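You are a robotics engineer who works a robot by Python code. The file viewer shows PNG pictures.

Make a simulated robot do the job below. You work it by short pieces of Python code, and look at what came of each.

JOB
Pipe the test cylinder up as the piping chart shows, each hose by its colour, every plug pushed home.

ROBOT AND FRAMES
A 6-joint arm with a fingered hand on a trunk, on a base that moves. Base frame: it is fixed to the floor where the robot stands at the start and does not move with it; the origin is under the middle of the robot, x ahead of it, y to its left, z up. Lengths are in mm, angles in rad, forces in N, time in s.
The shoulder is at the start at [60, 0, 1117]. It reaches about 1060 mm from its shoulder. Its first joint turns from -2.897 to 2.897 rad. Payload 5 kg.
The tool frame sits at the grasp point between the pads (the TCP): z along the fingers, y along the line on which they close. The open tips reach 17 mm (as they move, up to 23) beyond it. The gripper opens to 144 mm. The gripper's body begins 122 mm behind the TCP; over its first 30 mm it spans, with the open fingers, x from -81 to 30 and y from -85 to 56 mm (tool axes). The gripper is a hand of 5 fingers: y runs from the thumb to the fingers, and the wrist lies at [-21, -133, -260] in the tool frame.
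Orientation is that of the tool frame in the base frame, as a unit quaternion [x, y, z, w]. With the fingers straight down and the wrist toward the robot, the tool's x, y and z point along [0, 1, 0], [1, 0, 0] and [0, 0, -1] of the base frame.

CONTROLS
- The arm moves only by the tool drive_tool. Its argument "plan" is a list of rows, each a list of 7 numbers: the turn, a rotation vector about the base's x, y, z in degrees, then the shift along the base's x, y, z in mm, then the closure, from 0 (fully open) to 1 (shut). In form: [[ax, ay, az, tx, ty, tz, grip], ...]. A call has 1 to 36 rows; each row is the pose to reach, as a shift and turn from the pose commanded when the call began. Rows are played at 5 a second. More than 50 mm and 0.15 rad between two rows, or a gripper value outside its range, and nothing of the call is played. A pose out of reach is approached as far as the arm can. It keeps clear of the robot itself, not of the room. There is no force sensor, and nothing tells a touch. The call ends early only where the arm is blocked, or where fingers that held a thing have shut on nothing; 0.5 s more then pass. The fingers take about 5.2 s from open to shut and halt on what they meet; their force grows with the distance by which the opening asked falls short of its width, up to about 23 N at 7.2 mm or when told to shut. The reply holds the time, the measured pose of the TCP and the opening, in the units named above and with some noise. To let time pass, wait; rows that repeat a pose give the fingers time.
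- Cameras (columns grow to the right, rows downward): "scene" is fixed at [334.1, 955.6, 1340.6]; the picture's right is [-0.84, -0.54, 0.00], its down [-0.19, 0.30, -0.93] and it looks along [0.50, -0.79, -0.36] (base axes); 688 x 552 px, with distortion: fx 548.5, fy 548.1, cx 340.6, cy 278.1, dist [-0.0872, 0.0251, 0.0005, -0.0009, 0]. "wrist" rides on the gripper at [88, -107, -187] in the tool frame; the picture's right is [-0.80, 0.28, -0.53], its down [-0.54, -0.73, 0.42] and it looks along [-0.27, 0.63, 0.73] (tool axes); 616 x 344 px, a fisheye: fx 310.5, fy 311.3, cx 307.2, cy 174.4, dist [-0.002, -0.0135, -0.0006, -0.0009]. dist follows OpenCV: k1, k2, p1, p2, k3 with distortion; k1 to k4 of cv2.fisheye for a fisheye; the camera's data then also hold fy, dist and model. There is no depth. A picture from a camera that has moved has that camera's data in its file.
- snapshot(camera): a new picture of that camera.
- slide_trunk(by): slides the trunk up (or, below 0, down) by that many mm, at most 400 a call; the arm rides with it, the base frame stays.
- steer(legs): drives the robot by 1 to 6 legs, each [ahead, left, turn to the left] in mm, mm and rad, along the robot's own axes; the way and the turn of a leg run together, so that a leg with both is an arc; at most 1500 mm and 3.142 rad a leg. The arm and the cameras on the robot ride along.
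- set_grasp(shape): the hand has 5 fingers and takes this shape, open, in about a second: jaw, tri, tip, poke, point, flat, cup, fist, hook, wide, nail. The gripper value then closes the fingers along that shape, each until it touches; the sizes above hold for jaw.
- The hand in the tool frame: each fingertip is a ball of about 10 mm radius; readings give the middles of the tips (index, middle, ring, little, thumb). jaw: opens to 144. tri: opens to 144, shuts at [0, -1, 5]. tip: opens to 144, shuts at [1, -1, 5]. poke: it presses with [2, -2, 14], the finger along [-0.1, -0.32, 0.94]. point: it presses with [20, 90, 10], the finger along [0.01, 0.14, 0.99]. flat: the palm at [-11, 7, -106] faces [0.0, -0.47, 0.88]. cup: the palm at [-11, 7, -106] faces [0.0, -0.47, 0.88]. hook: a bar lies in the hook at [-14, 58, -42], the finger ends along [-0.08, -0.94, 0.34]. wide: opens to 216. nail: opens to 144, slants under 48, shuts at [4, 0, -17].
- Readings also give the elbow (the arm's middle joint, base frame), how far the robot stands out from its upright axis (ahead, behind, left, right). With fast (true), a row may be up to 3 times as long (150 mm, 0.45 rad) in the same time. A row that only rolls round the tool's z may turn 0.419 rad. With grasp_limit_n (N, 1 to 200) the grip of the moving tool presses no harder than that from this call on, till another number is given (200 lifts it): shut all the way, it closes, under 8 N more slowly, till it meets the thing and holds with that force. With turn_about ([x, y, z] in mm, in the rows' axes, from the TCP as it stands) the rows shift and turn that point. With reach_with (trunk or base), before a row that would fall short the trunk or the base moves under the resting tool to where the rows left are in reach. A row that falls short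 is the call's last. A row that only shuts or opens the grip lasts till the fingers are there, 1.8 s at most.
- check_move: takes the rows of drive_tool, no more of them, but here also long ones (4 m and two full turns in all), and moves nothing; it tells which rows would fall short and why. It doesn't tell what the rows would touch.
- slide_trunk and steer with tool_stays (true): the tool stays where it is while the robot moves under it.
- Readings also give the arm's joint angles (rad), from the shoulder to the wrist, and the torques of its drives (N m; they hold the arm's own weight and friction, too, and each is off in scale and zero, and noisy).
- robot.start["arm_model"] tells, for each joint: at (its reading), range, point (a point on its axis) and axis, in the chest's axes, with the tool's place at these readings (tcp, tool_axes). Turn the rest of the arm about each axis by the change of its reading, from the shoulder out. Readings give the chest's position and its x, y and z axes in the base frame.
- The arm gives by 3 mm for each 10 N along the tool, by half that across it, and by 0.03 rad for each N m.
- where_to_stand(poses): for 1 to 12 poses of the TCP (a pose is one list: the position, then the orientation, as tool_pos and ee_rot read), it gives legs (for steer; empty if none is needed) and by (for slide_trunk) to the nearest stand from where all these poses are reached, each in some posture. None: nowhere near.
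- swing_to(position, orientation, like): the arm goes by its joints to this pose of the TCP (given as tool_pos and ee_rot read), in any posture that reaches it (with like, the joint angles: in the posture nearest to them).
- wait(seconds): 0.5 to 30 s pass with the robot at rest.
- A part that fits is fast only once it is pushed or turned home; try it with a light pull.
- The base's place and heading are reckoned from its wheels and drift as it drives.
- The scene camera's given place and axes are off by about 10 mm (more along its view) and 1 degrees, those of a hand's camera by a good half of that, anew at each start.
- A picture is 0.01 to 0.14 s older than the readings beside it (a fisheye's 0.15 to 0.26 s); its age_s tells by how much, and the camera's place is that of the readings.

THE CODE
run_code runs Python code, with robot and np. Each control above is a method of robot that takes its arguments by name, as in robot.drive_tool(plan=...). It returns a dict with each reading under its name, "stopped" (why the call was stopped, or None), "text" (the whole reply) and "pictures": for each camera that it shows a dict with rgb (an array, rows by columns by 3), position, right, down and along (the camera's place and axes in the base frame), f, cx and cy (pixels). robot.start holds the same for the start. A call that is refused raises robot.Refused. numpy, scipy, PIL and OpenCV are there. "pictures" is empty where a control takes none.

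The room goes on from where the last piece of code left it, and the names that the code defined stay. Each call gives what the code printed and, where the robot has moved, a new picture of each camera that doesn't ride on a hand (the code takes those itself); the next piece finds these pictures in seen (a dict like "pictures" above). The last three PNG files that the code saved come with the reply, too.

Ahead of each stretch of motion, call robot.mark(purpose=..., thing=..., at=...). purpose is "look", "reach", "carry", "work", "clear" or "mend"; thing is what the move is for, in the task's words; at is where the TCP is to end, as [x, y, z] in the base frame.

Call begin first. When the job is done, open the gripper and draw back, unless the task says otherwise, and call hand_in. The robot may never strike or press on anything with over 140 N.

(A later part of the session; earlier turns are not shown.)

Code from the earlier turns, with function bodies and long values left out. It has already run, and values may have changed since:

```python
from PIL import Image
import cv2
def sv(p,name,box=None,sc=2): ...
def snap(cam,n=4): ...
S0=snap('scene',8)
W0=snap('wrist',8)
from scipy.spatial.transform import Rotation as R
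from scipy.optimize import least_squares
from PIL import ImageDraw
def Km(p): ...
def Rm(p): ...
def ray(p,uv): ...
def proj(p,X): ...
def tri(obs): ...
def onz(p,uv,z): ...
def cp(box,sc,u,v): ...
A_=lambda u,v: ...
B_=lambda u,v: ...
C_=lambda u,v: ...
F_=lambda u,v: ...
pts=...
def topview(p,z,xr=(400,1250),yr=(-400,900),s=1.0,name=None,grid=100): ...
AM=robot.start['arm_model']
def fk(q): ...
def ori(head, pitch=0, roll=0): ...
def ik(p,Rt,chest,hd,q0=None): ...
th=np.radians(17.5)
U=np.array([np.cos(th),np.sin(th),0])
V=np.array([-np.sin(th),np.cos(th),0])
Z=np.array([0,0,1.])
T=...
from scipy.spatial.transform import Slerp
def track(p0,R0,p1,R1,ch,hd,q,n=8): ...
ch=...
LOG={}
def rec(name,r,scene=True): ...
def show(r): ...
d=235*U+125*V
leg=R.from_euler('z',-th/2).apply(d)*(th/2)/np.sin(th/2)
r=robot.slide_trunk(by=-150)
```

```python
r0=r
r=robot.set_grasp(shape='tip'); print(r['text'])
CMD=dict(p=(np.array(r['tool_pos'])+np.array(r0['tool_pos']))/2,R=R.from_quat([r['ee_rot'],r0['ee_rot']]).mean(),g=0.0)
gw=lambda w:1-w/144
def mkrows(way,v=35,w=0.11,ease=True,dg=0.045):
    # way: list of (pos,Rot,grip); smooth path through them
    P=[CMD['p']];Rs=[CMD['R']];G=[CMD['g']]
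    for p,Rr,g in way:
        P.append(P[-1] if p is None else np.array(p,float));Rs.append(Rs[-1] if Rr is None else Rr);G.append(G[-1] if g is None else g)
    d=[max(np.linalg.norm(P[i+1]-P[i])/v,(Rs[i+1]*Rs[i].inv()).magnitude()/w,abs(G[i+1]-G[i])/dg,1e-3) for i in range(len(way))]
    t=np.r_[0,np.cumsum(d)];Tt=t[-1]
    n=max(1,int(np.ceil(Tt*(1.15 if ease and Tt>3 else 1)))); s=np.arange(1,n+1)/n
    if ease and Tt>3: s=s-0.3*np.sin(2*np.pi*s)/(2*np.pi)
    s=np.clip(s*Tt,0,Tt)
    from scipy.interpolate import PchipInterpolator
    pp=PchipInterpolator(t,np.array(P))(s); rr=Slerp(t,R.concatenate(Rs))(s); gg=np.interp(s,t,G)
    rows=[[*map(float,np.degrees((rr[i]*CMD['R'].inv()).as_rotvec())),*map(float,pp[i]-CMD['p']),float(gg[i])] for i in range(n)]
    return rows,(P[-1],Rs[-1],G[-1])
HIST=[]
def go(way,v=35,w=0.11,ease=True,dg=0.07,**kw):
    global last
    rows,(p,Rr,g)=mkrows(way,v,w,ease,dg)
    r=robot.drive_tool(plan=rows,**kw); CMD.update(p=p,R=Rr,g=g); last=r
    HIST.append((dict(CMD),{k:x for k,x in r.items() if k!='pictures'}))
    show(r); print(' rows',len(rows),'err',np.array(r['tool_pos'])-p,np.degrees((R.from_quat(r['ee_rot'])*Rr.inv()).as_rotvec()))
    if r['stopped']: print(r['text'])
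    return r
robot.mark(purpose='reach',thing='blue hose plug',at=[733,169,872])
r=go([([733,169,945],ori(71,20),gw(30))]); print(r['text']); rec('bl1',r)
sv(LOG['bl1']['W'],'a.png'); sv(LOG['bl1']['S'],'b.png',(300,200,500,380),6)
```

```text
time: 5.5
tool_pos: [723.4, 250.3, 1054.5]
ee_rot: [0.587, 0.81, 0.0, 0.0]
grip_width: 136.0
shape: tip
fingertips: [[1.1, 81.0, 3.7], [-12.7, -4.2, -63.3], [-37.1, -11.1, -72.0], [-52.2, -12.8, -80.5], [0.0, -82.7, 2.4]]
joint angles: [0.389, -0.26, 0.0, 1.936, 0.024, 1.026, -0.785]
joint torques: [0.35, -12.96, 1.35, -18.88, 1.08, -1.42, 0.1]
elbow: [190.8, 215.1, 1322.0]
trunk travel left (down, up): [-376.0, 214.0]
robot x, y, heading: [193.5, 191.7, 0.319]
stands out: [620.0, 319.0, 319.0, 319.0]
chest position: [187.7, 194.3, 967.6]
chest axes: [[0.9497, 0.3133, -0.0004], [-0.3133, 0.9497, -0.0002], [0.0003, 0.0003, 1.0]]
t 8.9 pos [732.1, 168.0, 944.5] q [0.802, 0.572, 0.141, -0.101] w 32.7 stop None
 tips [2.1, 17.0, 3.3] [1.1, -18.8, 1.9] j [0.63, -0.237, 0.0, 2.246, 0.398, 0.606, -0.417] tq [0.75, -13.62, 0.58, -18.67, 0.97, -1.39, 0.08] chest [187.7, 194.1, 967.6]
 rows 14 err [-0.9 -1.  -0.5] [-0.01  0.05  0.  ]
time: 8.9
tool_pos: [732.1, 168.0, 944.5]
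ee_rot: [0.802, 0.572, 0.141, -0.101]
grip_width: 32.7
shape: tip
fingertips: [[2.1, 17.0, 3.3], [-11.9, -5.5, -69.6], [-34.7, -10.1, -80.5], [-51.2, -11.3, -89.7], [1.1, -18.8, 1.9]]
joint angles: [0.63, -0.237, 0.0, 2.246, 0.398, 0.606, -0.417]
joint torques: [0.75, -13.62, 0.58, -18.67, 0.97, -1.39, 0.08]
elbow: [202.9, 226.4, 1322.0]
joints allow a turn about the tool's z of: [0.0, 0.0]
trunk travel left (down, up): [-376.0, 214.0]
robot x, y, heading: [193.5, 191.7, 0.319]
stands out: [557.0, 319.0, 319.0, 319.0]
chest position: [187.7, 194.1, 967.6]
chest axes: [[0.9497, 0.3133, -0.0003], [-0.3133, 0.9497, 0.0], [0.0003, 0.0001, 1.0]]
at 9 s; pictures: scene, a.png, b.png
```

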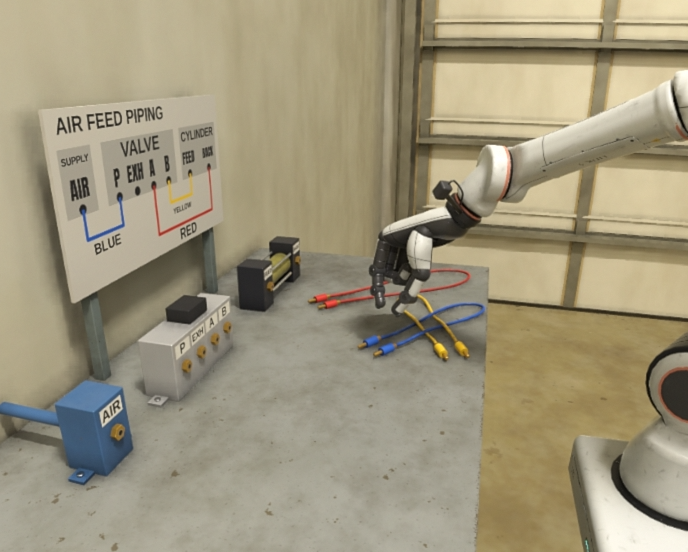

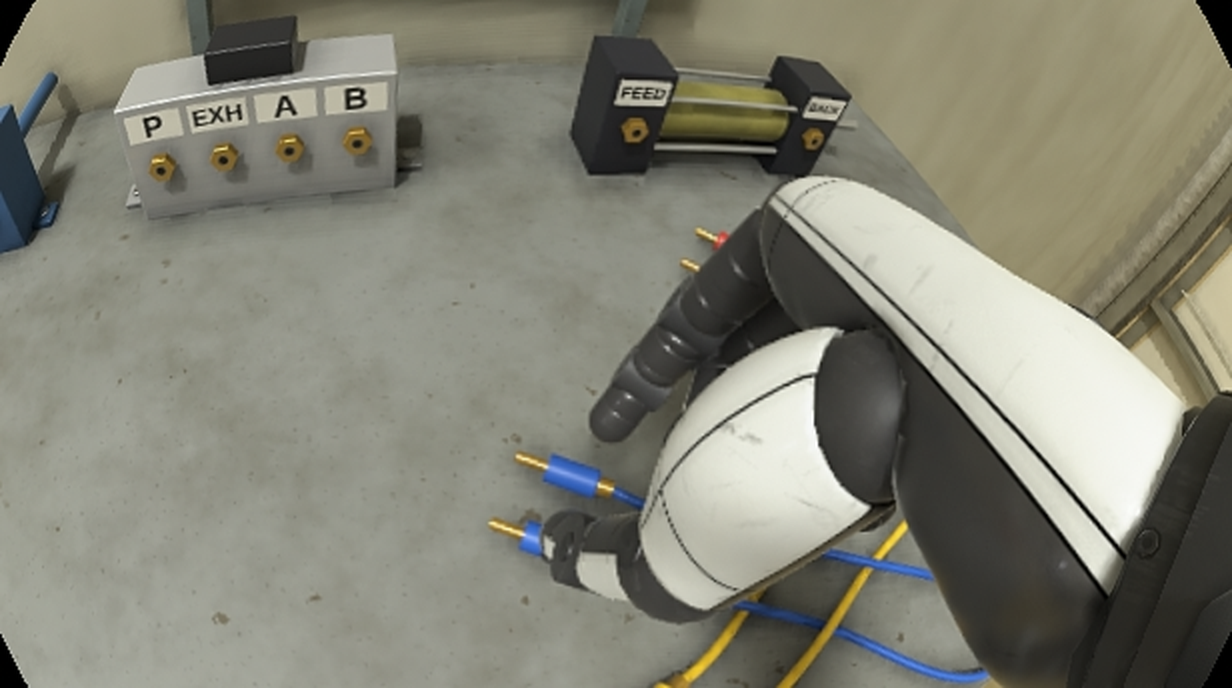

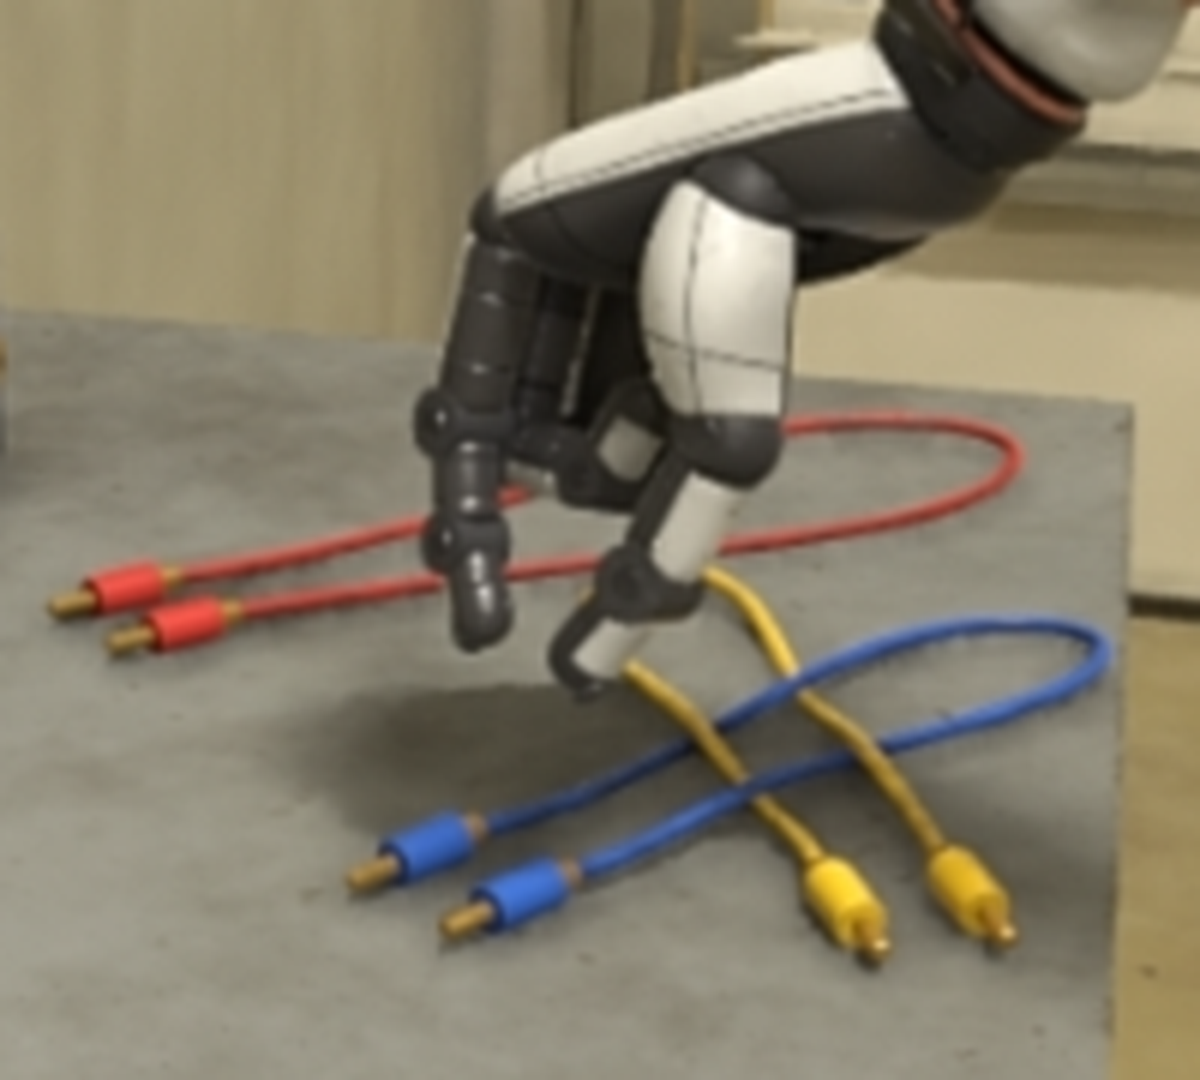

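```python
LOG['0']=dict(r=robot.start,W=W0,S=S0)
# nominal mount
Rs=[];ts=[]
for k,L in LOG.items():
    Rt=R.from_quat(L['r']['ee_rot']); Rs.append(Rt.inv()*R.from_matrix(Rm(L['W']))); ts.append(Rt.inv().apply(L['W']['position']-L['r']['tool_pos']))
RM=R.concatenate(Rs).mean(); TM=np.mean(ts,0); print(np.array(ts),[np.degrees((x*RM.inv()).magnitude()) for x in Rs])
def blob(p,uv,rad=3,dark=True):
    g=p['rgb'].astype(float)@[.5,.4,.1]; uv=np.array(uv,float)
    for it in range(6):
        n=int(rad*4)*2+1; xs=(np.arange(n)-n//2)/4
        X,Y=np.meshgrid(xs,xs); pa=cv2.remap(g.astype(np.float32),(X+uv[0]).astype(np.float32),(Y+uv[1]).astype(np.float32),cv2.INTER_CUBIC)
        m=np.hypot(X,Y)<=rad
        if not dark: pa=-pa
        lo=pa[np.hypot(X,Y)<=rad*.6].min(); hi=np.percentile(pa[m],70); wt=np.clip((lo+.6*(hi-lo))-pa,0,None)*m
        uv=uv+[(wt*X).sum()/wt.sum(),(wt*Y).sum()/wt.sum()]
    return uv
OBS={}
def ob(name,view,uv,rad=None):
    p=S0 if view=='S' else LOG[view]['W']
    if rad: uv=blob(p,uv,rad)
    OBS.setdefault(name,{})[view]=np.array(uv,float)
for v,d in {'st':dict(AIR=(276,158),P=(410,255),EXH=(449,282),A=(488,309),B=(527,337)),'tr':dict(AIR=(304,46),P=(465,159),EXH=(512,192),A=(559,227),B=(605,261)),
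 'bl1':dict(P=(161,170),EXH=(224,159),A=(290,151),B=(357,143),FEED=(636,132),BACK=(814,140)),'0':dict(A=(272,21),B=(304,34),FEED=(450,92),BACK=(573,148))}.items():
    for k,uv in d.items(): ob(k,v,F_(*uv),2.2)
for k,uv in dict(P=(357,876),EXH=(444,793),A=(523,716),B=(597,647)).items(): ob(k,'S',C_(*uv),1.5)
ob('AIR','S',F_(241,865),2)
for v,d in {'st':dict(cA=(747,142),cP=(666,73),cE=(707,107),cAIR=(588,14)),'tr':dict(cA=(861,40),cB=(901,81),cF=(956,143),cK=(1003,202)),'S':dict(cAIR=(166,416),cP=(239,392),cE=(275,381),cA=(307,370),cB=(337,359),cF=(380,345),cK=(417,332))}.items():
    for k,uv in d.items(): ob(k,v,F_(*uv))
for v,d in {'bl1':dict(t1=(220,618),t2=(315,598),t3=(166,262),t4=(472,286)),'tr':dict(t1=(292,498),t2=(364,537),t3=(388,263),t5=(237,131),t6=(70,424),t7=(151,611),t8=(233,661),t9=(93,218)),
 'st':dict(t1=(279,533),t2=(332,564),t5=(225,231),t6=(110,479),t7=(172,623),t8=(232,660),t9=(120,317)),'S':dict(t1=(884,866),t5=(349,947),t6=(771,955),t9=(537,1023))}.items():
    for k,uv in d.items(): 
        p=S0 if v=='S' else LOG[v]['W']; print(v,k,onz(p,blob(p,F_(*uv),4),853))
topview(LOG['tr']['W'],853,name='a.png'); topview(LOG['bl1']['W'],853,name='b.png')
```

```text
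[[  88.86 -108.82 -187.13]
 [  87.07 -107.43 -187.8 ]
 [  87.17 -107.36 -188.8 ]
 [  87.85 -109.65 -187.49]] [np.float64(0.137882733070941), np.float64(0.09457280134108788), np.float64(0.19188779749577206), np.float64(0.10514531556405007)]
bl1 t1 [677.06 339.21 853.  ]
bl1 t2 [696.07 292.5  853.  ]
bl1 t3 [891.98 450.81 853.  ]
bl1 t4 [899.67 233.23 853.  ]
tr t1 [673.23 344.15 853.  ]
tr t2 [692.26 297.51 853.  ]
tr t3 [841.32 426.39 853.  ]
tr t5 [807.55 610.07 853.  ]
tr t6 [580.55 471.66 853.  ]
tr t7 [555.75 350.19 853.  ]
tr t8 [574.64 297.6  853.  ]
tr t9 [666.35 596.85 853.  ]
st t1 [673.51 346.72 853.  ]
st t2 [692.45 299.42 853.  ]
st t5 [808.67 614.14 853.  ]
st t6 [579.98 474.95 853.  ]
st t7 [555.37 352.66 853.  ]
st t8 [574.03 299.65 853.  ]
st t9 [666.37 600.69 853.  ]
S t1 [560.62 331.16 853.  ]
S t5 [817.58 599.43 853.  ]
S t6 [585.1  455.79 853.  ]
S t9 [672.36 584.38 853.  ]
at 9 s; pictures: a.png, b.png
```

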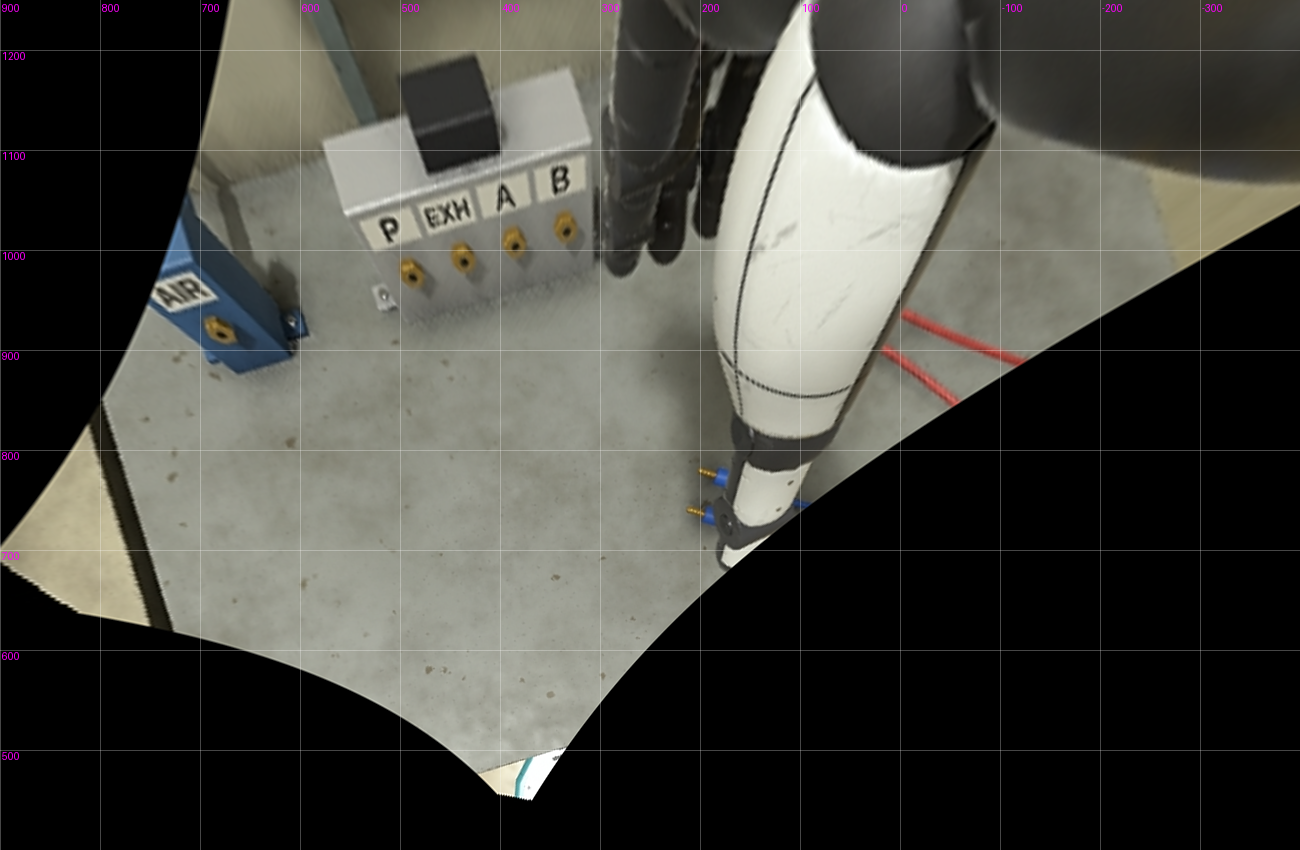

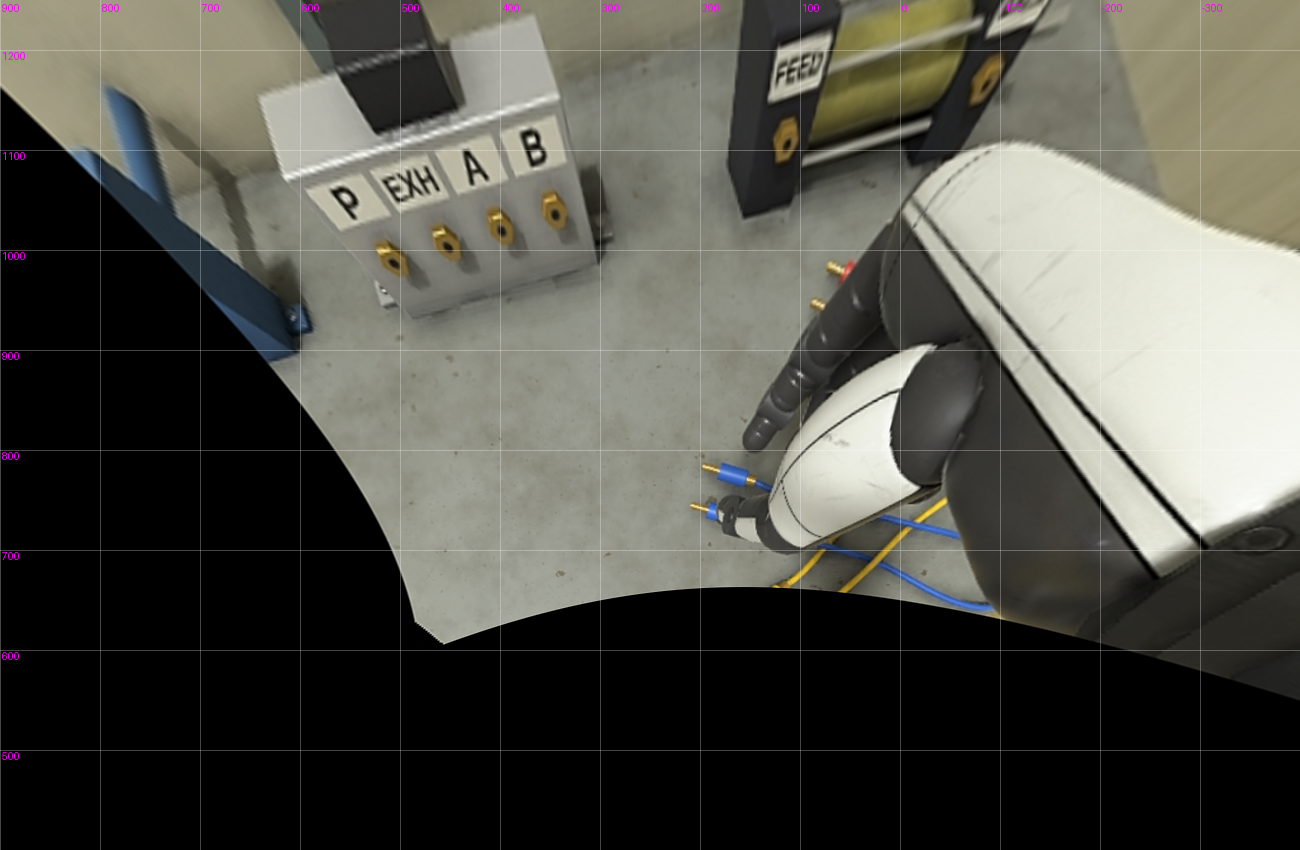

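```python
TM=np.array([88,-107.5,-187.3])
CAL=dict(m=np.zeros(6),s=np.zeros(6),b=np.zeros(3),zt=853.,v={})
def toolpose(k,C=None):
    C=C or CAL; L=LOG[k]
    if 'tp' not in L:
        Rt=R.concatenate([R.from_quat(L['r']['ee_rot']),R.from_matrix(Rm(L['W']))*RM.inv()]).mean(); L['tp']=(np.array(L['r']['tool_pos']),Rt)
    p,Rt=L['tp']; e=C['v'].get(k,np.zeros(6)); p=p+e[:3]; Rt=R.from_rotvec(e[3:]*1e-3)*Rt
    if k=='0':
        Rb=R.from_euler('z',C['b'][2]*1e-3); p=Rb.apply(p)+[*C['b'][:2],0]; Rt=Rb*Rt
    return p,Rt
def setcam(p,pos,Rr):
    q=dict(p); M=Rr.as_matrix(); q.update(position=pos,right=M[:,0],down=M[:,1],along=M[:,2]); return q
def wtool(p,C=None):
    C=C or CAL; return setcam(p,TM+C['m'][:3],R.from_rotvec(C['m'][3:]*1e-3)*RM)
def cam(k,C=None):
    C=C or CAL
    if k=='S': return scam(S0,C)
    p,Rt=toolpose(k,C); return setcam(LOG[k]['W'],p+Rt.apply(TM+C['m'][:3]),Rt*R.from_rotvec(C['m'][3:]*1e-3)*RM)
def scam(p,C=None):
    C=C or CAL; return setcam(p,S0['position']+C['s'][:3],R.from_rotvec(C['s'][3:]*1e-3)*R.from_matrix(Rm(S0)))
def patch(p,c,z,h,s=1.0):
    xs=np.arange(-h,h+1)*s; X,Y=np.meshgrid(xs+c[0],xs+c[1],indexing='ij')
    P=np.c_[X.ravel(),Y.ravel(),np.full(X.size,z)]
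    if ((P-p['position'])@p['along']).min()<0: return None
    uv=proj(p,P).reshape(*X.shape,2).astype(np.float32); H,Wd=p['rgb'].shape[:2]
    if uv.min()<2 or uv[...,0].max()>Wd-3 or uv[...,1].max()>H-3: return None
    return cv2.remap(p['rgb'].astype(np.float32),uv[...,0],uv[...,1],cv2.INTER_CUBIC)
def hp(a):
    g=np.log(np.clip(a.mean(2),1,None)); return cv2.GaussianBlur(g,(0,0),1.3)-cv2.GaussianBlur(g,(0,0),8)
def tabley(a):
    g=a.mean(2); return g.min()>55 and g.max()<185 and (a.max(2)-a.min(2)).max()<48 and g.std()<14
GRID=[(u*U+v*V)[:2] for u in range(620,1020,50) for v in range(-420,460,50)]
REF={}
def match(k,sr=14,h=24):
    p=cam(k);n=0
    for i,c in enumerate(GRID):
        a=patch(p,c,CAL['zt'],h+sr)
        nm='g%d'%i
        if a is None or not tabley(a[sr-2:-sr+2,sr-2:-sr+2]): continue
        g=hp(a)
        if i not in REF:
            if k!='S': REF[i]=(k,g[sr:-sr,sr:-sr].copy()); OBS[nm]={k:proj(p,np.r_[c,CAL['zt']])}
            continue
        if REF[i][0]==k: continue
        m=cv2.matchTemplate(g,REF[i][1],cv2.TM_CCOEFF_NORMED); a0,b0=np.unravel_index(m.argmax(),m.shape)
        if m.max()<.7 or min(a0,b0)==0 or max(a0,b0)==2*sr: continue
        sub=lambda l,c_,r_:.5*(l-r_)/(l-2*c_+r_)
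        dx=a0-sr+sub(*m[a0-1:a0+2,b0]); dy=b0-sr+sub(*m[a0,b0-1:b0+2])
        OBS[nm][k]=proj(p,np.r_[c+[dx,dy],CAL['zt']]); n+=1
    return n
for k in ('tr','bl1','st','0'): print(k,match(k))
print(match('S',22))
TOBS=[]  # (point in tool frame, wrist pixel)
SOBS=[]  # (view, point in tool frame, scene pixel)
PT={}
def BA(verbose=True):
    from scipy.sparse import lil_matrix
    names=[n for n in OBS if len(OBS[n])>1]; views=sorted({v for n in names for v in OBS[n]}); wv=[v for v in views if v!='S']
    cams={v:cam(v) for v in views}
    X0=np.array([PT[n] if n in PT else (np.r_[GRID[int(n[1:])],CAL['zt']] if n[0]=='g' else tri([(cams[v],uv) for v,uv in OBS[n].items()])[0]) for n in names])
    isg=np.array([n[0]=='g' for n in names]); isp=np.array([n in('AIR','P','EXH','A','B','FEED','BACK') for n in names])
    idx={v:np.array([i for i,n in enumerate(names) if v in OBS[n]]) for v in views}; uvs={v:np.array([OBS[names[i]][v] for i in idx[v]]) for v in views}
    sg=np.array([.5 if n[0]=='c' else .2 for n in names])
    x0=np.r_[CAL['m'],CAL['s'],CAL['b'],CAL['zt'],np.concatenate([CAL['v'].get(v,np.zeros(6)) for v in wv]),X0.ravel()]; nc=16+6*len(wv)
    def un(x): return dict(m=x[:6],s=x[6:12],b=x[12:15],zt=x[15],v={v:x[16+6*i:22+6*i] for i,v in enumerate(wv)}),x[nc:].reshape(-1,3)
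    def f(x,parts=False):
        C,X=un(x); o=[((proj(cam(v,C),X[idx[v]])-uvs[v])/sg[idx[v],None]).ravel() for v in views]
        if parts: return dict(zip(views,o))
        o.append((X[isg,2]-C['zt'])/.1)
        o+= [C['m']/[4,4,4,8,8,8],C['s']/[10,10,10,15,15,15],C['b']/[5,5,10],x[16:nc]/np.tile([.4,.4,.4,1.5,1.5,1.5],len(wv))]
        wt=wtool(W0,C); o+=[(proj(wt,np.array(P))-uv)/.7 for P,uv in TOBS]
        sc=scam(S0,C)
        for v,P,uv in SOBS:
            p,Rt=toolpose(v,C); o.append((proj(sc,p+Rt.apply(P))-uv)/.7)
        return np.concatenate(o)
    rowpt=np.concatenate([np.repeat(idx[v],2) for v in views]+[np.where(isg)[0]])
    def jac(x):
        f0=f(x);J=np.zeros((len(f0),len(x)))
        for i in range(nc):
            y=x.copy();y[i]+=1e-3;J[:,i]=(f(y)-f0)/1e-3
        for a in range(3):
            y=x.copy();y[nc+a::3]+=1e-3;d=(f(y)-f0)/1e-3;J[np.arange(len(rowpt)),nc+3*rowpt+a]=d[:len(rowpt)]
        return J
    x=x0
    for it in range(7):
        f0=f(x);J=jac(x);w=1/np.sqrt(1+(f0/2.5)**2);Jw=J*w[:,None];H=Jw.T@Jw;x=x-np.linalg.solve(H+1e-9*np.eye(len(x)),Jw.T@(f0*w))
    C,X=un(x);CAL.update(C);PT.update(dict(zip(names,X)));sd=np.sqrt(np.diag(np.linalg.inv(H)))
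    if verbose:
        print('m',C['m'],sd[:6],'\ns',C['s'],'b',C['b'],'zt',C['zt'],sd[15])
        for v,e in f(x,True).items(): print(' ',v,len(e)//2,'rms',round(np.sqrt(np.mean(e**2)),2),C['v'].get(v))
    for i,n in enumerate(names):
        if isp[i] and verbose: print(n,X[i],'uv',round(X[i]@U,1),round(X[i]@V,1))
BA()
sv(LOG['bl1']['W'],'a.png',(230,180,350,310),9)
wt=wtool(W0); print(proj(wt,np.array(LOG['bl1']['r']['fingertips'])[[0,4]]), (proj(wt,np.array(LOG['bl1']['r']['fingertips'])[[0,4]])+.5-[230,180])*9)
```

```text
tr 0
bl1 24
st 55
0 32
66
m [-4.3  -2.55 -1.16  1.81 -4.95 -2.73] [1.09 1.96 3.37 1.4  1.16 4.16] 
s [ -1.8   13.79 -14.94  -5.58  -1.54  -6.99] b [0.85 1.73 8.36] zt 844.6284359907595 3.5055261605098433
  0 48 rms 0.36 [ 0.01  0.01 -0.08  0.85 -0.25  0.08]
  S 78 rms 0.41 None
  bl1 36 rms 0.23 [ 0.02  0.03 -0.09  0.5  -0.45  0.42]
  st 67 rms 0.28 [-0.23 -0.   -0.01 -1.15  0.49 -0.56]
  tr 61 rms 0.28 [ 0.2  -0.06  0.21 -0.47 -0.6   0.16]
AIR [878.61 631.78 894.46] uv 1027.9 338.3
P [931.03 461.99 894.61] uv 1026.9 160.6
EXH [945.53 415.98 894.2 ] uv 1026.9 112.4
A [959.66 370.51 894.29] uv 1026.7 64.8
B [973.73 324.69 894.34] uv 1026.3 16.9
FEED [1034.52  126.42  895.01] uv 1024.7 -190.5
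BACK [1088.43  -44.56  894.15] uv 1024.7 -369.8
[[304.71 216.75]
 [292.39 256.37]] [[676.91 335.24]
 [566.   691.82]]
at 9 s; pictures: a.png
```

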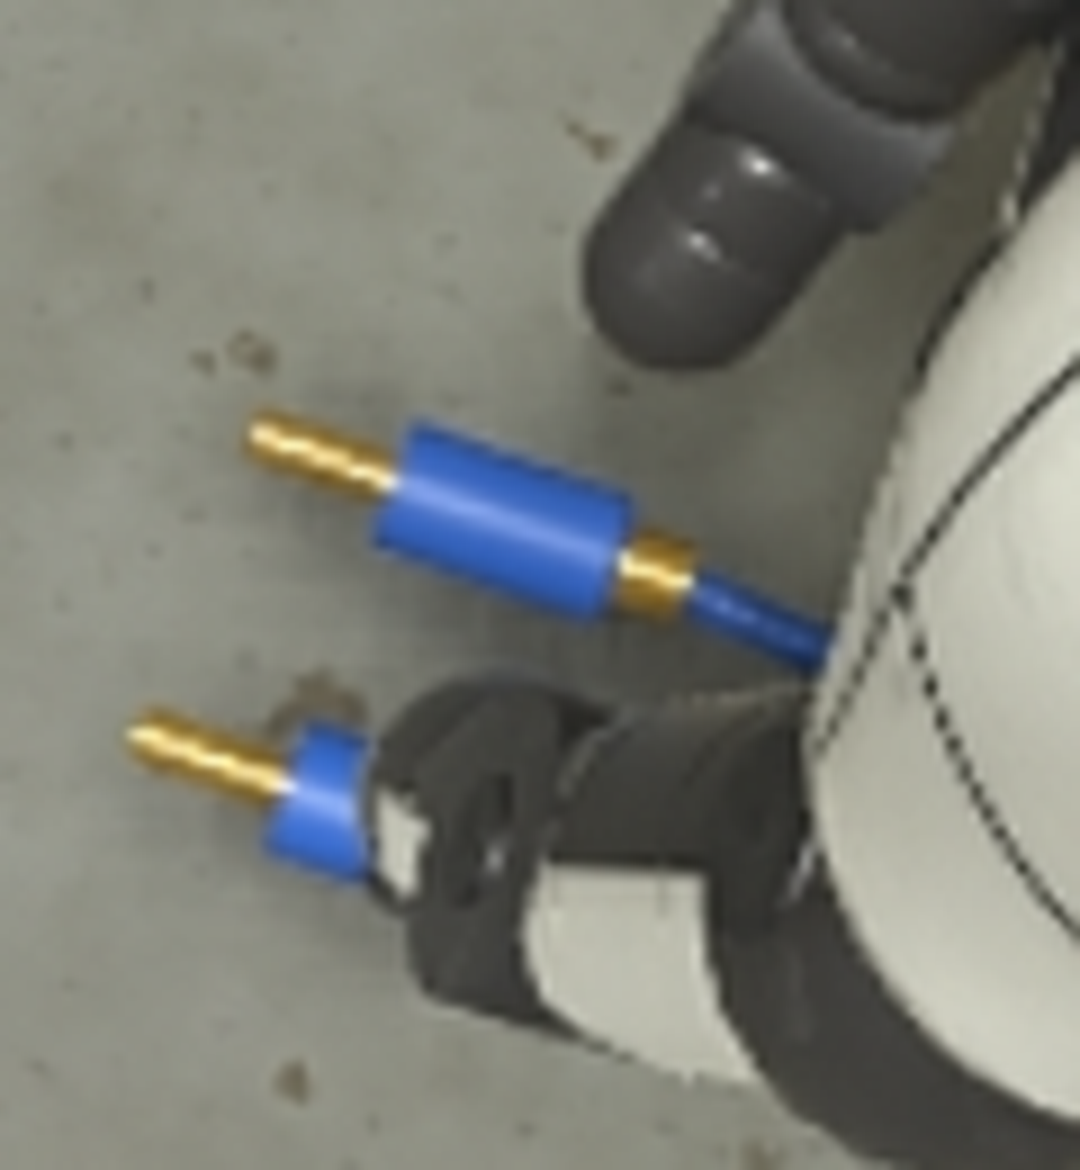

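```python
def over(p,pts,box,sc,name=None,circ=None,lines=None):
    im=Image.fromarray(p['rgb']).crop(box); im=im.resize((int(im.width*sc),int(im.height*sc)),Image.LANCZOS); d=ImageDraw.Draw(im)
    for i,P in enumerate(pts):
        u,v=(proj(p,np.array(P,float))+.5-box[:2])*sc
        d.line([u-5,v,u+5,v],fill=(0,255,0)); d.line([u,v-5,u,v+5],fill=(0,255,0))
        if circ:
            rr=circ*p['f']/np.linalg.norm(np.array(P)-p['position'])*sc; d.ellipse([u-rr,v-rr,u+rr,v+rr],outline=(0,255,0))
    for Ln,col in (lines or []):
        uv=(proj(p,np.array(Ln,float))+.5-box[:2])*sc; d.line([tuple(x) for x in uv],fill=col)
    if name: im.save(name)
    return im
def hcat(ims,name):
    o=Image.new('RGB',(sum(i.width for i in ims),max(i.height for i in ims)));x=0
    for i in ims:o.paste(i,(x,0));x+=i.width
    o.save(name)
def boxat(p,P,h):
    c=proj(p,np.array(P,float)).round().astype(int); return (int(c[0]-h),int(c[1]-h),int(c[0]+h),int(c[1]+h))
ims=[];imw=[]
for k in ('0','tr','bl1'):
    p,Rt=toolpose(k); ft=np.array(LOG[k]['r']['fingertips']); P=p+Rt.apply(ft); sc=scam(LOG[k]['S'])
    ims.append(over(sc,P,boxat(sc,p,60),5,circ=10))
hcat(ims,'a.png')
Wn=snap('wrist',2)
hcat([over(wtool(LOG['tr']['W']),LOG['tr']['r']['fingertips'],(220,110,400,344),4,circ=10),over(wtool(Wn),LOG['bl1']['r']['fingertips'],(220,110,400,344),4,circ=10)],'b.png')
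```

```text
at 9 s; pictures: a.png, b.png
```

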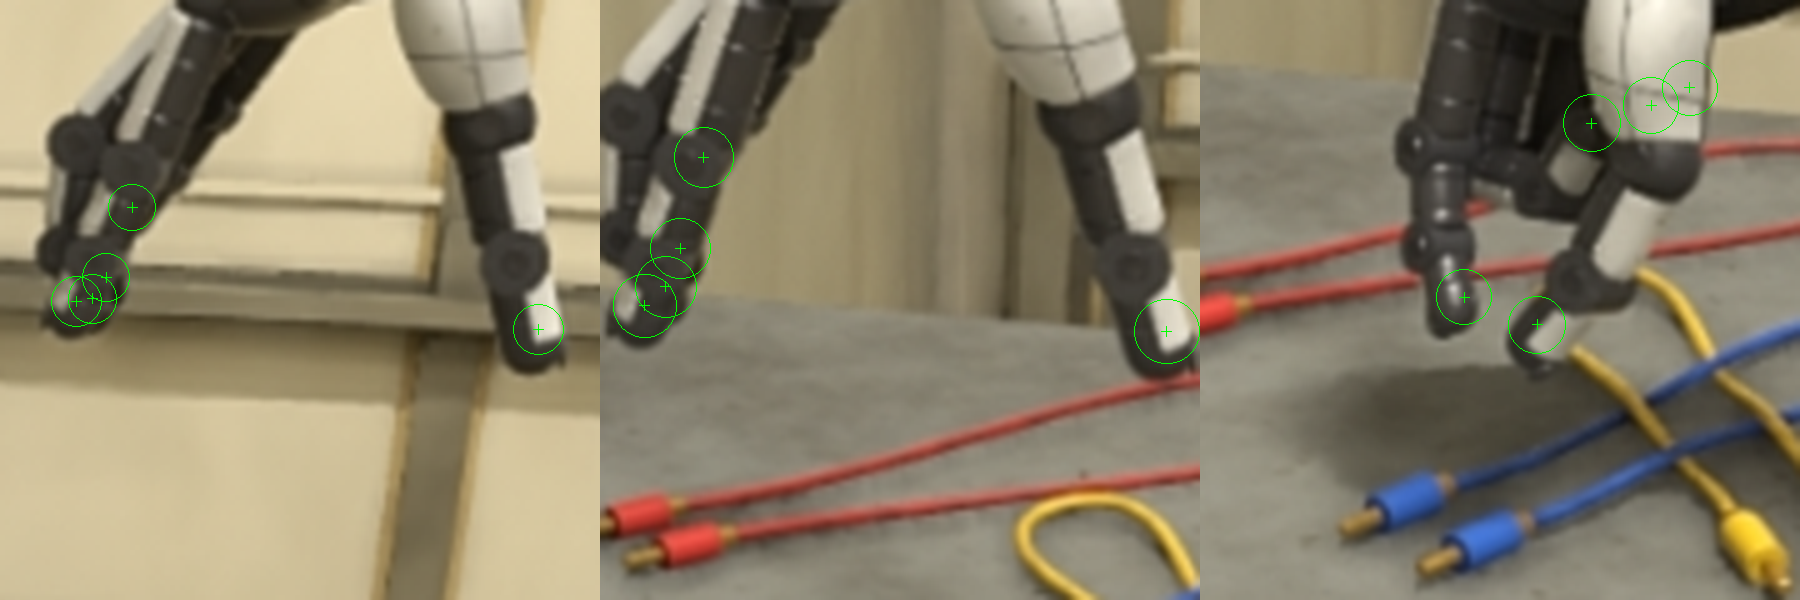

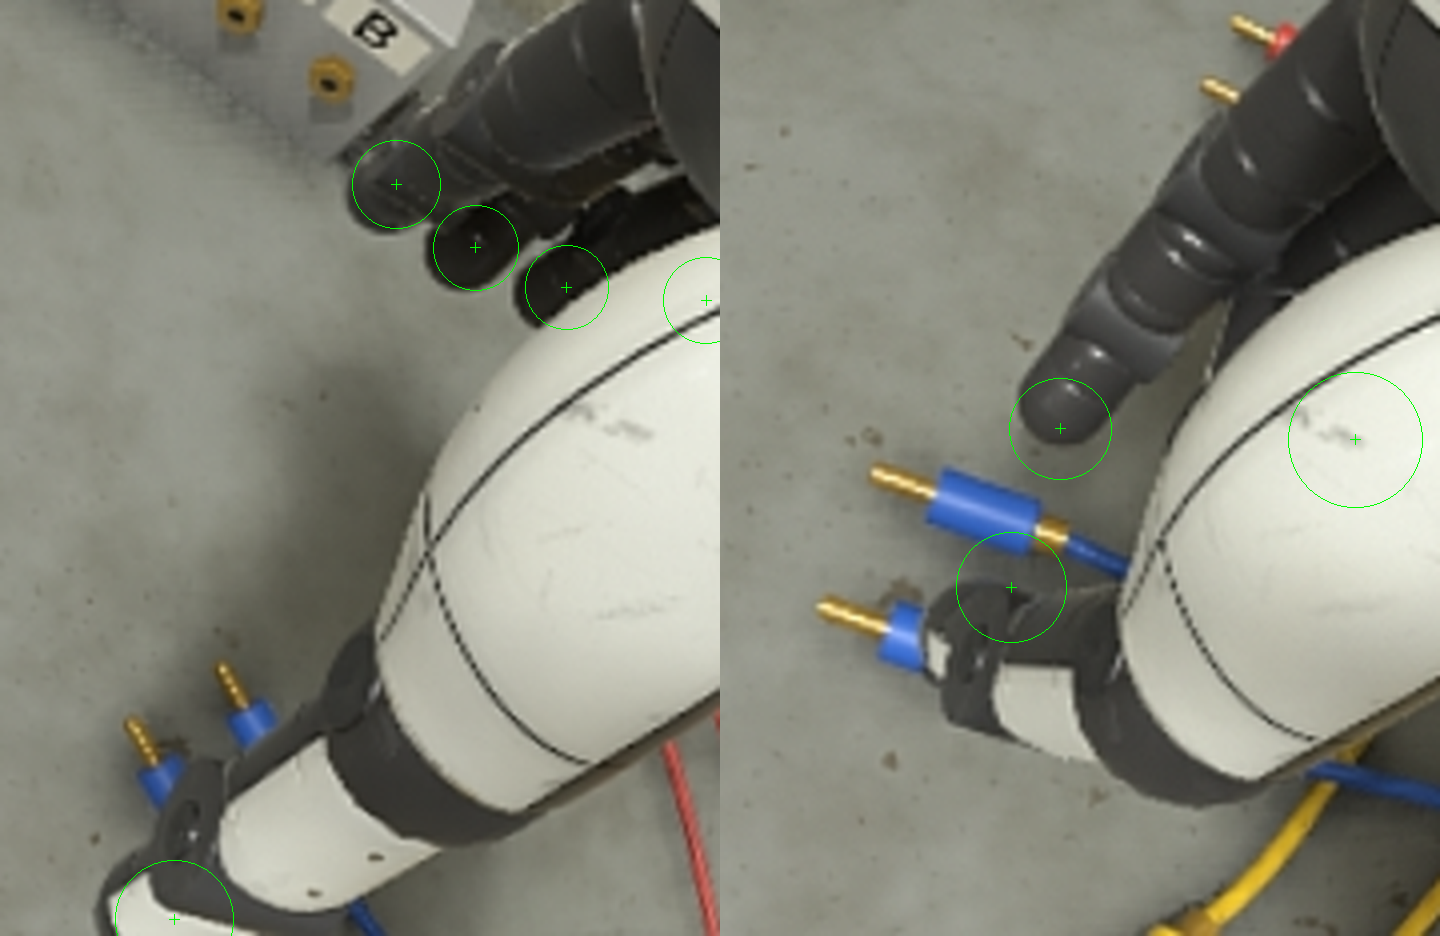

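```python
r=robot.wait(seconds=0.5); show(r); rec('bl2',r)
print(np.abs(LOG['bl2']['W']['rgb'].astype(int)-LOG['bl1']['W']['rgb']).max())
p,Rt=toolpose('bl2'); sc=scam(LOG['bl2']['S'])
hcat([over(wtool(LOG['bl2']['W']),r['fingertips'],(240,170,370,310),6,circ=10),over(sc,p+Rt.apply(r['fingertips']),boxat(sc,p,35),12,circ=10)],'b.png')
```

```text
t 9.5 pos [732.2, 168.0, 944.5] q [0.802, 0.572, 0.141, -0.101] w 29.7 stop None
 tips [0.2, 24.1, 6.2] [-0.3, -25.6, 3.9] j [0.63, -0.237, 0.0, 2.244, 0.398, 0.606, -0.417] tq [0.17, -13.77, 1.02, -17.77, 0.9, -1.33, 0.05] chest [187.7, 194.1, 967.6]
153
at 9 s; pictures: scene, b.png
```

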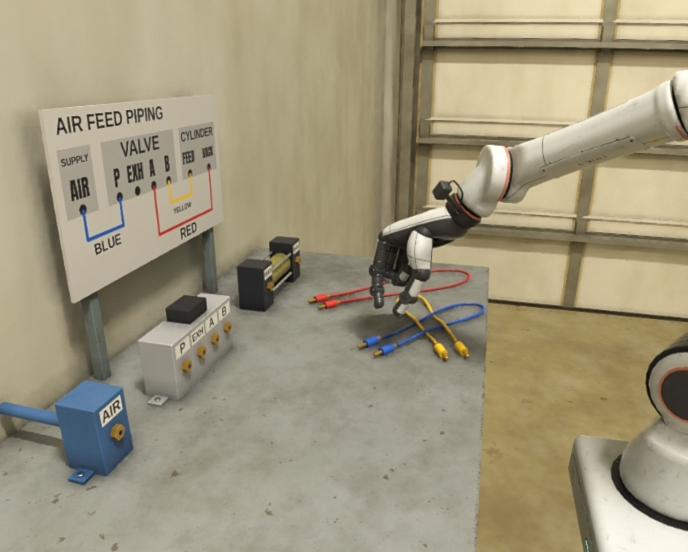

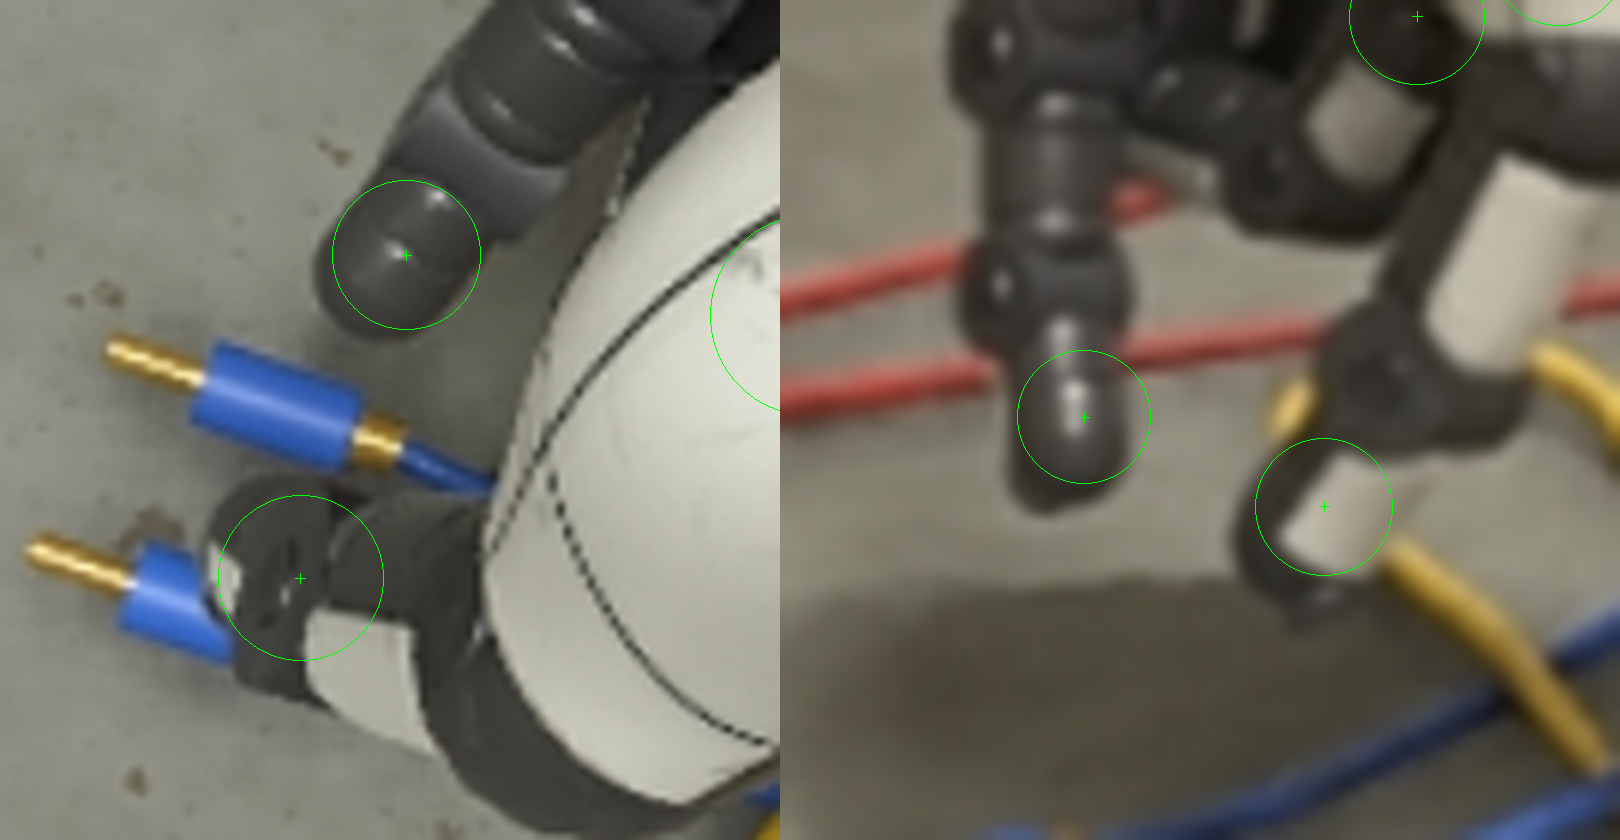

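```python
ft=LOG['tr']['r']['fingertips']; f2=LOG['bl2']['r']['fingertips']
TOBS[:]=[(ft[0],cp((220,110),4,390,191)),(ft[1],cp((220,110),4,470,251)),(ft[2],cp((220,110),4,557,290)),(f2[0],cp((240,170),6,387,266))]
SOBS[:]=[]
for k,i,h,s_,uv in [('bl2',0,35,12,(288,440)),('bl2',4,35,12,(522,540)),('tr',4,60,5,(558,349)),('0',4,60,5,(531,350))]:
    SOBS.append((k,np.array(LOG[k]['r']['fingertips'][i]),cp(boxat(cam('S'),toolpose(k)[0],h),s_,*uv)))
def autoports(k,rad=None):
    p=cam(k)
    for n in ('AIR','P','EXH','A','B','FEED','BACK'):
        uv=proj(p,PT[n]); d=PT[n]-p['position']; D=np.linalg.norm(d)
        if 8<uv[0]<608 and 8<uv[1]<336 and d@U/D>.35:
            b=blob(p,uv,max(2.2,4.5*310/D)); c=p['rgb'][int(b[1]),int(b[0])]
            ring=p['rgb'][int(b[1]-2200/D):int(b[1]+2200/D)+1,int(b[0]-2200/D):int(b[0]+2200/D)+1].reshape(-1,3).mean(0)
            if np.linalg.norm(b-uv)<2.5 and ring[0]-ring[2]>35: OBS[n][k]=b
autoports('bl2'); print(match('bl2')); BA()
c=cam('bl2'); G_=lambda u,v:cp((240,170),6,u,v)
for nm,uv in dict(tip=(106,346),front=(204,380),rear=(353,432),fer=(402,447),e1=(219,342),e2=(189,419),BLtip=(26,547),BLfront=(133,586)).items(): print(nm,onz(c,G_(*uv),CAL['zt']+8))
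for k,(a,b) in pts.items(): print(k,*tri([(cam('S'),a),(cam('0'),b)]))
```

```text
30
m [-3.3  -4.83 -6.57  2.05 -5.02 -2.82] [0.68 0.66 0.63 1.33 1.02 2.98] 
s [-4.16 13.3  -9.5  -5.64 -1.47 -6.92] b [0.68 1.04 8.18] zt 850.3919750321318 0.870536740394812
  0 48 rms 0.36 [ 0.    0.01 -0.17  0.92 -0.76  0.11]
  S 78 rms 0.4 None
  bl1 36 rms 0.26 [-0.01  0.1   0.08  0.58 -0.5   0.46]
  bl2 36 rms 0.31 [ 0.04  0.27 -0.24  0.26  0.27 -0.02]
  st 67 rms 0.29 [-0.21 -0.13  0.04 -1.39  0.33 -0.62]
  tr 61 rms 0.3 [ 0.19 -0.27  0.31 -0.53 -0.91  0.09]
AIR [875.88 631.51 900.16] uv 1025.2 338.9
P [928.27 461.86 900.3 ] uv 1024.2 161.3
EXH [942.72 415.92 900.  ] uv 1024.2 113.2
A [956.92 370.42 900.  ] uv 1024.0 65.5
B [970.93 324.68 900.06] uv 1023.6 17.7
FEED [1031.9   126.53  900.59] uv 1022.2 -189.6
BACK [1085.69  -44.41  899.76] uv 1022.1 -368.8
tip [778.01 195.71 858.39]
front [773.13 178.02 858.39]
rear [765.35 151.17 858.39]
fer [763.1  142.3  858.39]
e1 [780.93 175.48 858.39]
e2 [765.31 180.49 858.39]
BLtip [738.95 207.45 858.39]
BLfront [733.62 189.23 858.39]
BR [767.82 165.34 860.42] [-0.19 -0.16 -0.13  0.24]
BL [729.54 176.35 860.2 ] [-0.24 -0.19 -0.17  0.3 ]
Y1 [644.88 127.2  858.43] [ 0.  0.  0. -0.]
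Y2 [615.41 100.49 859.2 ] [ 0.17  0.1   0.1  -0.18]
R1 [928.14  58.52 860.1 ] [-0.14 -0.16 -0.11  0.21]
R2 [964.84  42.86 859.95] [-0.13 -0.16 -0.11  0.2 ]
B [972.67 323.06 898.75] [ 0.01  0.02  0.01 -0.02]
A [958.9  369.01 899.45] [-0.11 -0.15 -0.12  0.24]
EXH [944.02 415.08 899.67] [-0.1  -0.14 -0.11  0.24]
FEED [1033.11  126.05  900.4 ] [-0.03 -0.04 -0.03  0.06]
BACK [1085.9   -44.55  901.08] [-0.04 -0.06 -0.04  0.07]
BRt [777.98 195.05 858.88] [-0.15 -0.13 -0.11  0.2 ]
BLt [739.48 206.06 858.94] [-0.16 -0.13 -0.12  0.2 ]
Y1t [624.   151.07 858.3 ] [ 0.27  0.16  0.17 -0.29]
Y2t [594.39 123.79 859.05] [ 0.35  0.19  0.21 -0.36]
at 9 s; pictures: none, as the robot has not moved
```

```python
CMD['p']=CMD['p']+[-.7,-.8,-.4]
PIN=np.array([.5,0,5.])
hv=lambda h:np.array([np.cos(np.radians(h)),np.sin(np.radians(h)),0])
def tcp(pin,Rr): return np.array(pin,float)-Rr.apply(PIN)
def look(name,w=0.5,box=(240,170,370,310),sh=35,out='b.png'):
    global last
    if w: last=robot.wait(seconds=w); show(last)
    rec(name,last); p,Rt=toolpose(name); sc=scam(LOG[name]['S'])
    hcat([over(wtool(LOG[name]['W']),[PIN],box,6),over(sc,[p+Rt.apply(PIN)],boxat(sc,p,sh),840/2/sh)],out)
    print('pinch at',p+Rt.apply(PIN),'cmd',CMD['p']+CMD['R'].apply(PIN))
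Rg=ori(74,20,-1); g=np.array([729.5,175,863.])+1.5*hv(164)
go([(tcp(g+[0,0,30],Rg),Rg,gw(25)),(tcp(g,Rg),Rg,None)],v=20)
look('bl3')
```

```text
t 11.0 pos [726.8, 172.2, 868.5] q [0.785, 0.595, 0.141, -0.099] w 24.8 stop None
 tips [4.0, 21.8, 5.8] [0.7, -23.3, 3.8] j [0.644, -0.136, 0.0, 2.361, 0.817, 0.447, -0.834] tq [0.59, -12.66, 1.55, -15.25, 0.73, -0.61, -0.14] chest [187.7, 194.1, 967.7]
 rows 5 err [-0.58 -1.14  0.97] [-0.08  0.33  0.2 ]
t 11.5 pos [727.1, 172.1, 868.5] q [0.785, 0.595, 0.14, -0.098] w 25.1 stop None
 tips [5.3, 22.7, 6.5] [1.4, -24.5, 4.5] j [0.642, -0.134, 0.0, 2.36, 0.812, 0.447, -0.827] tq [0.37, -12.61, 0.76, -15.16, 0.55, -0.75, -0.12] chest [187.6, 194.1, 967.7]
pinch at [727.74 174.16 863.96] cmd [728.06 175.41 863.  ]
at 11 s; pictures: scene, b.png
```

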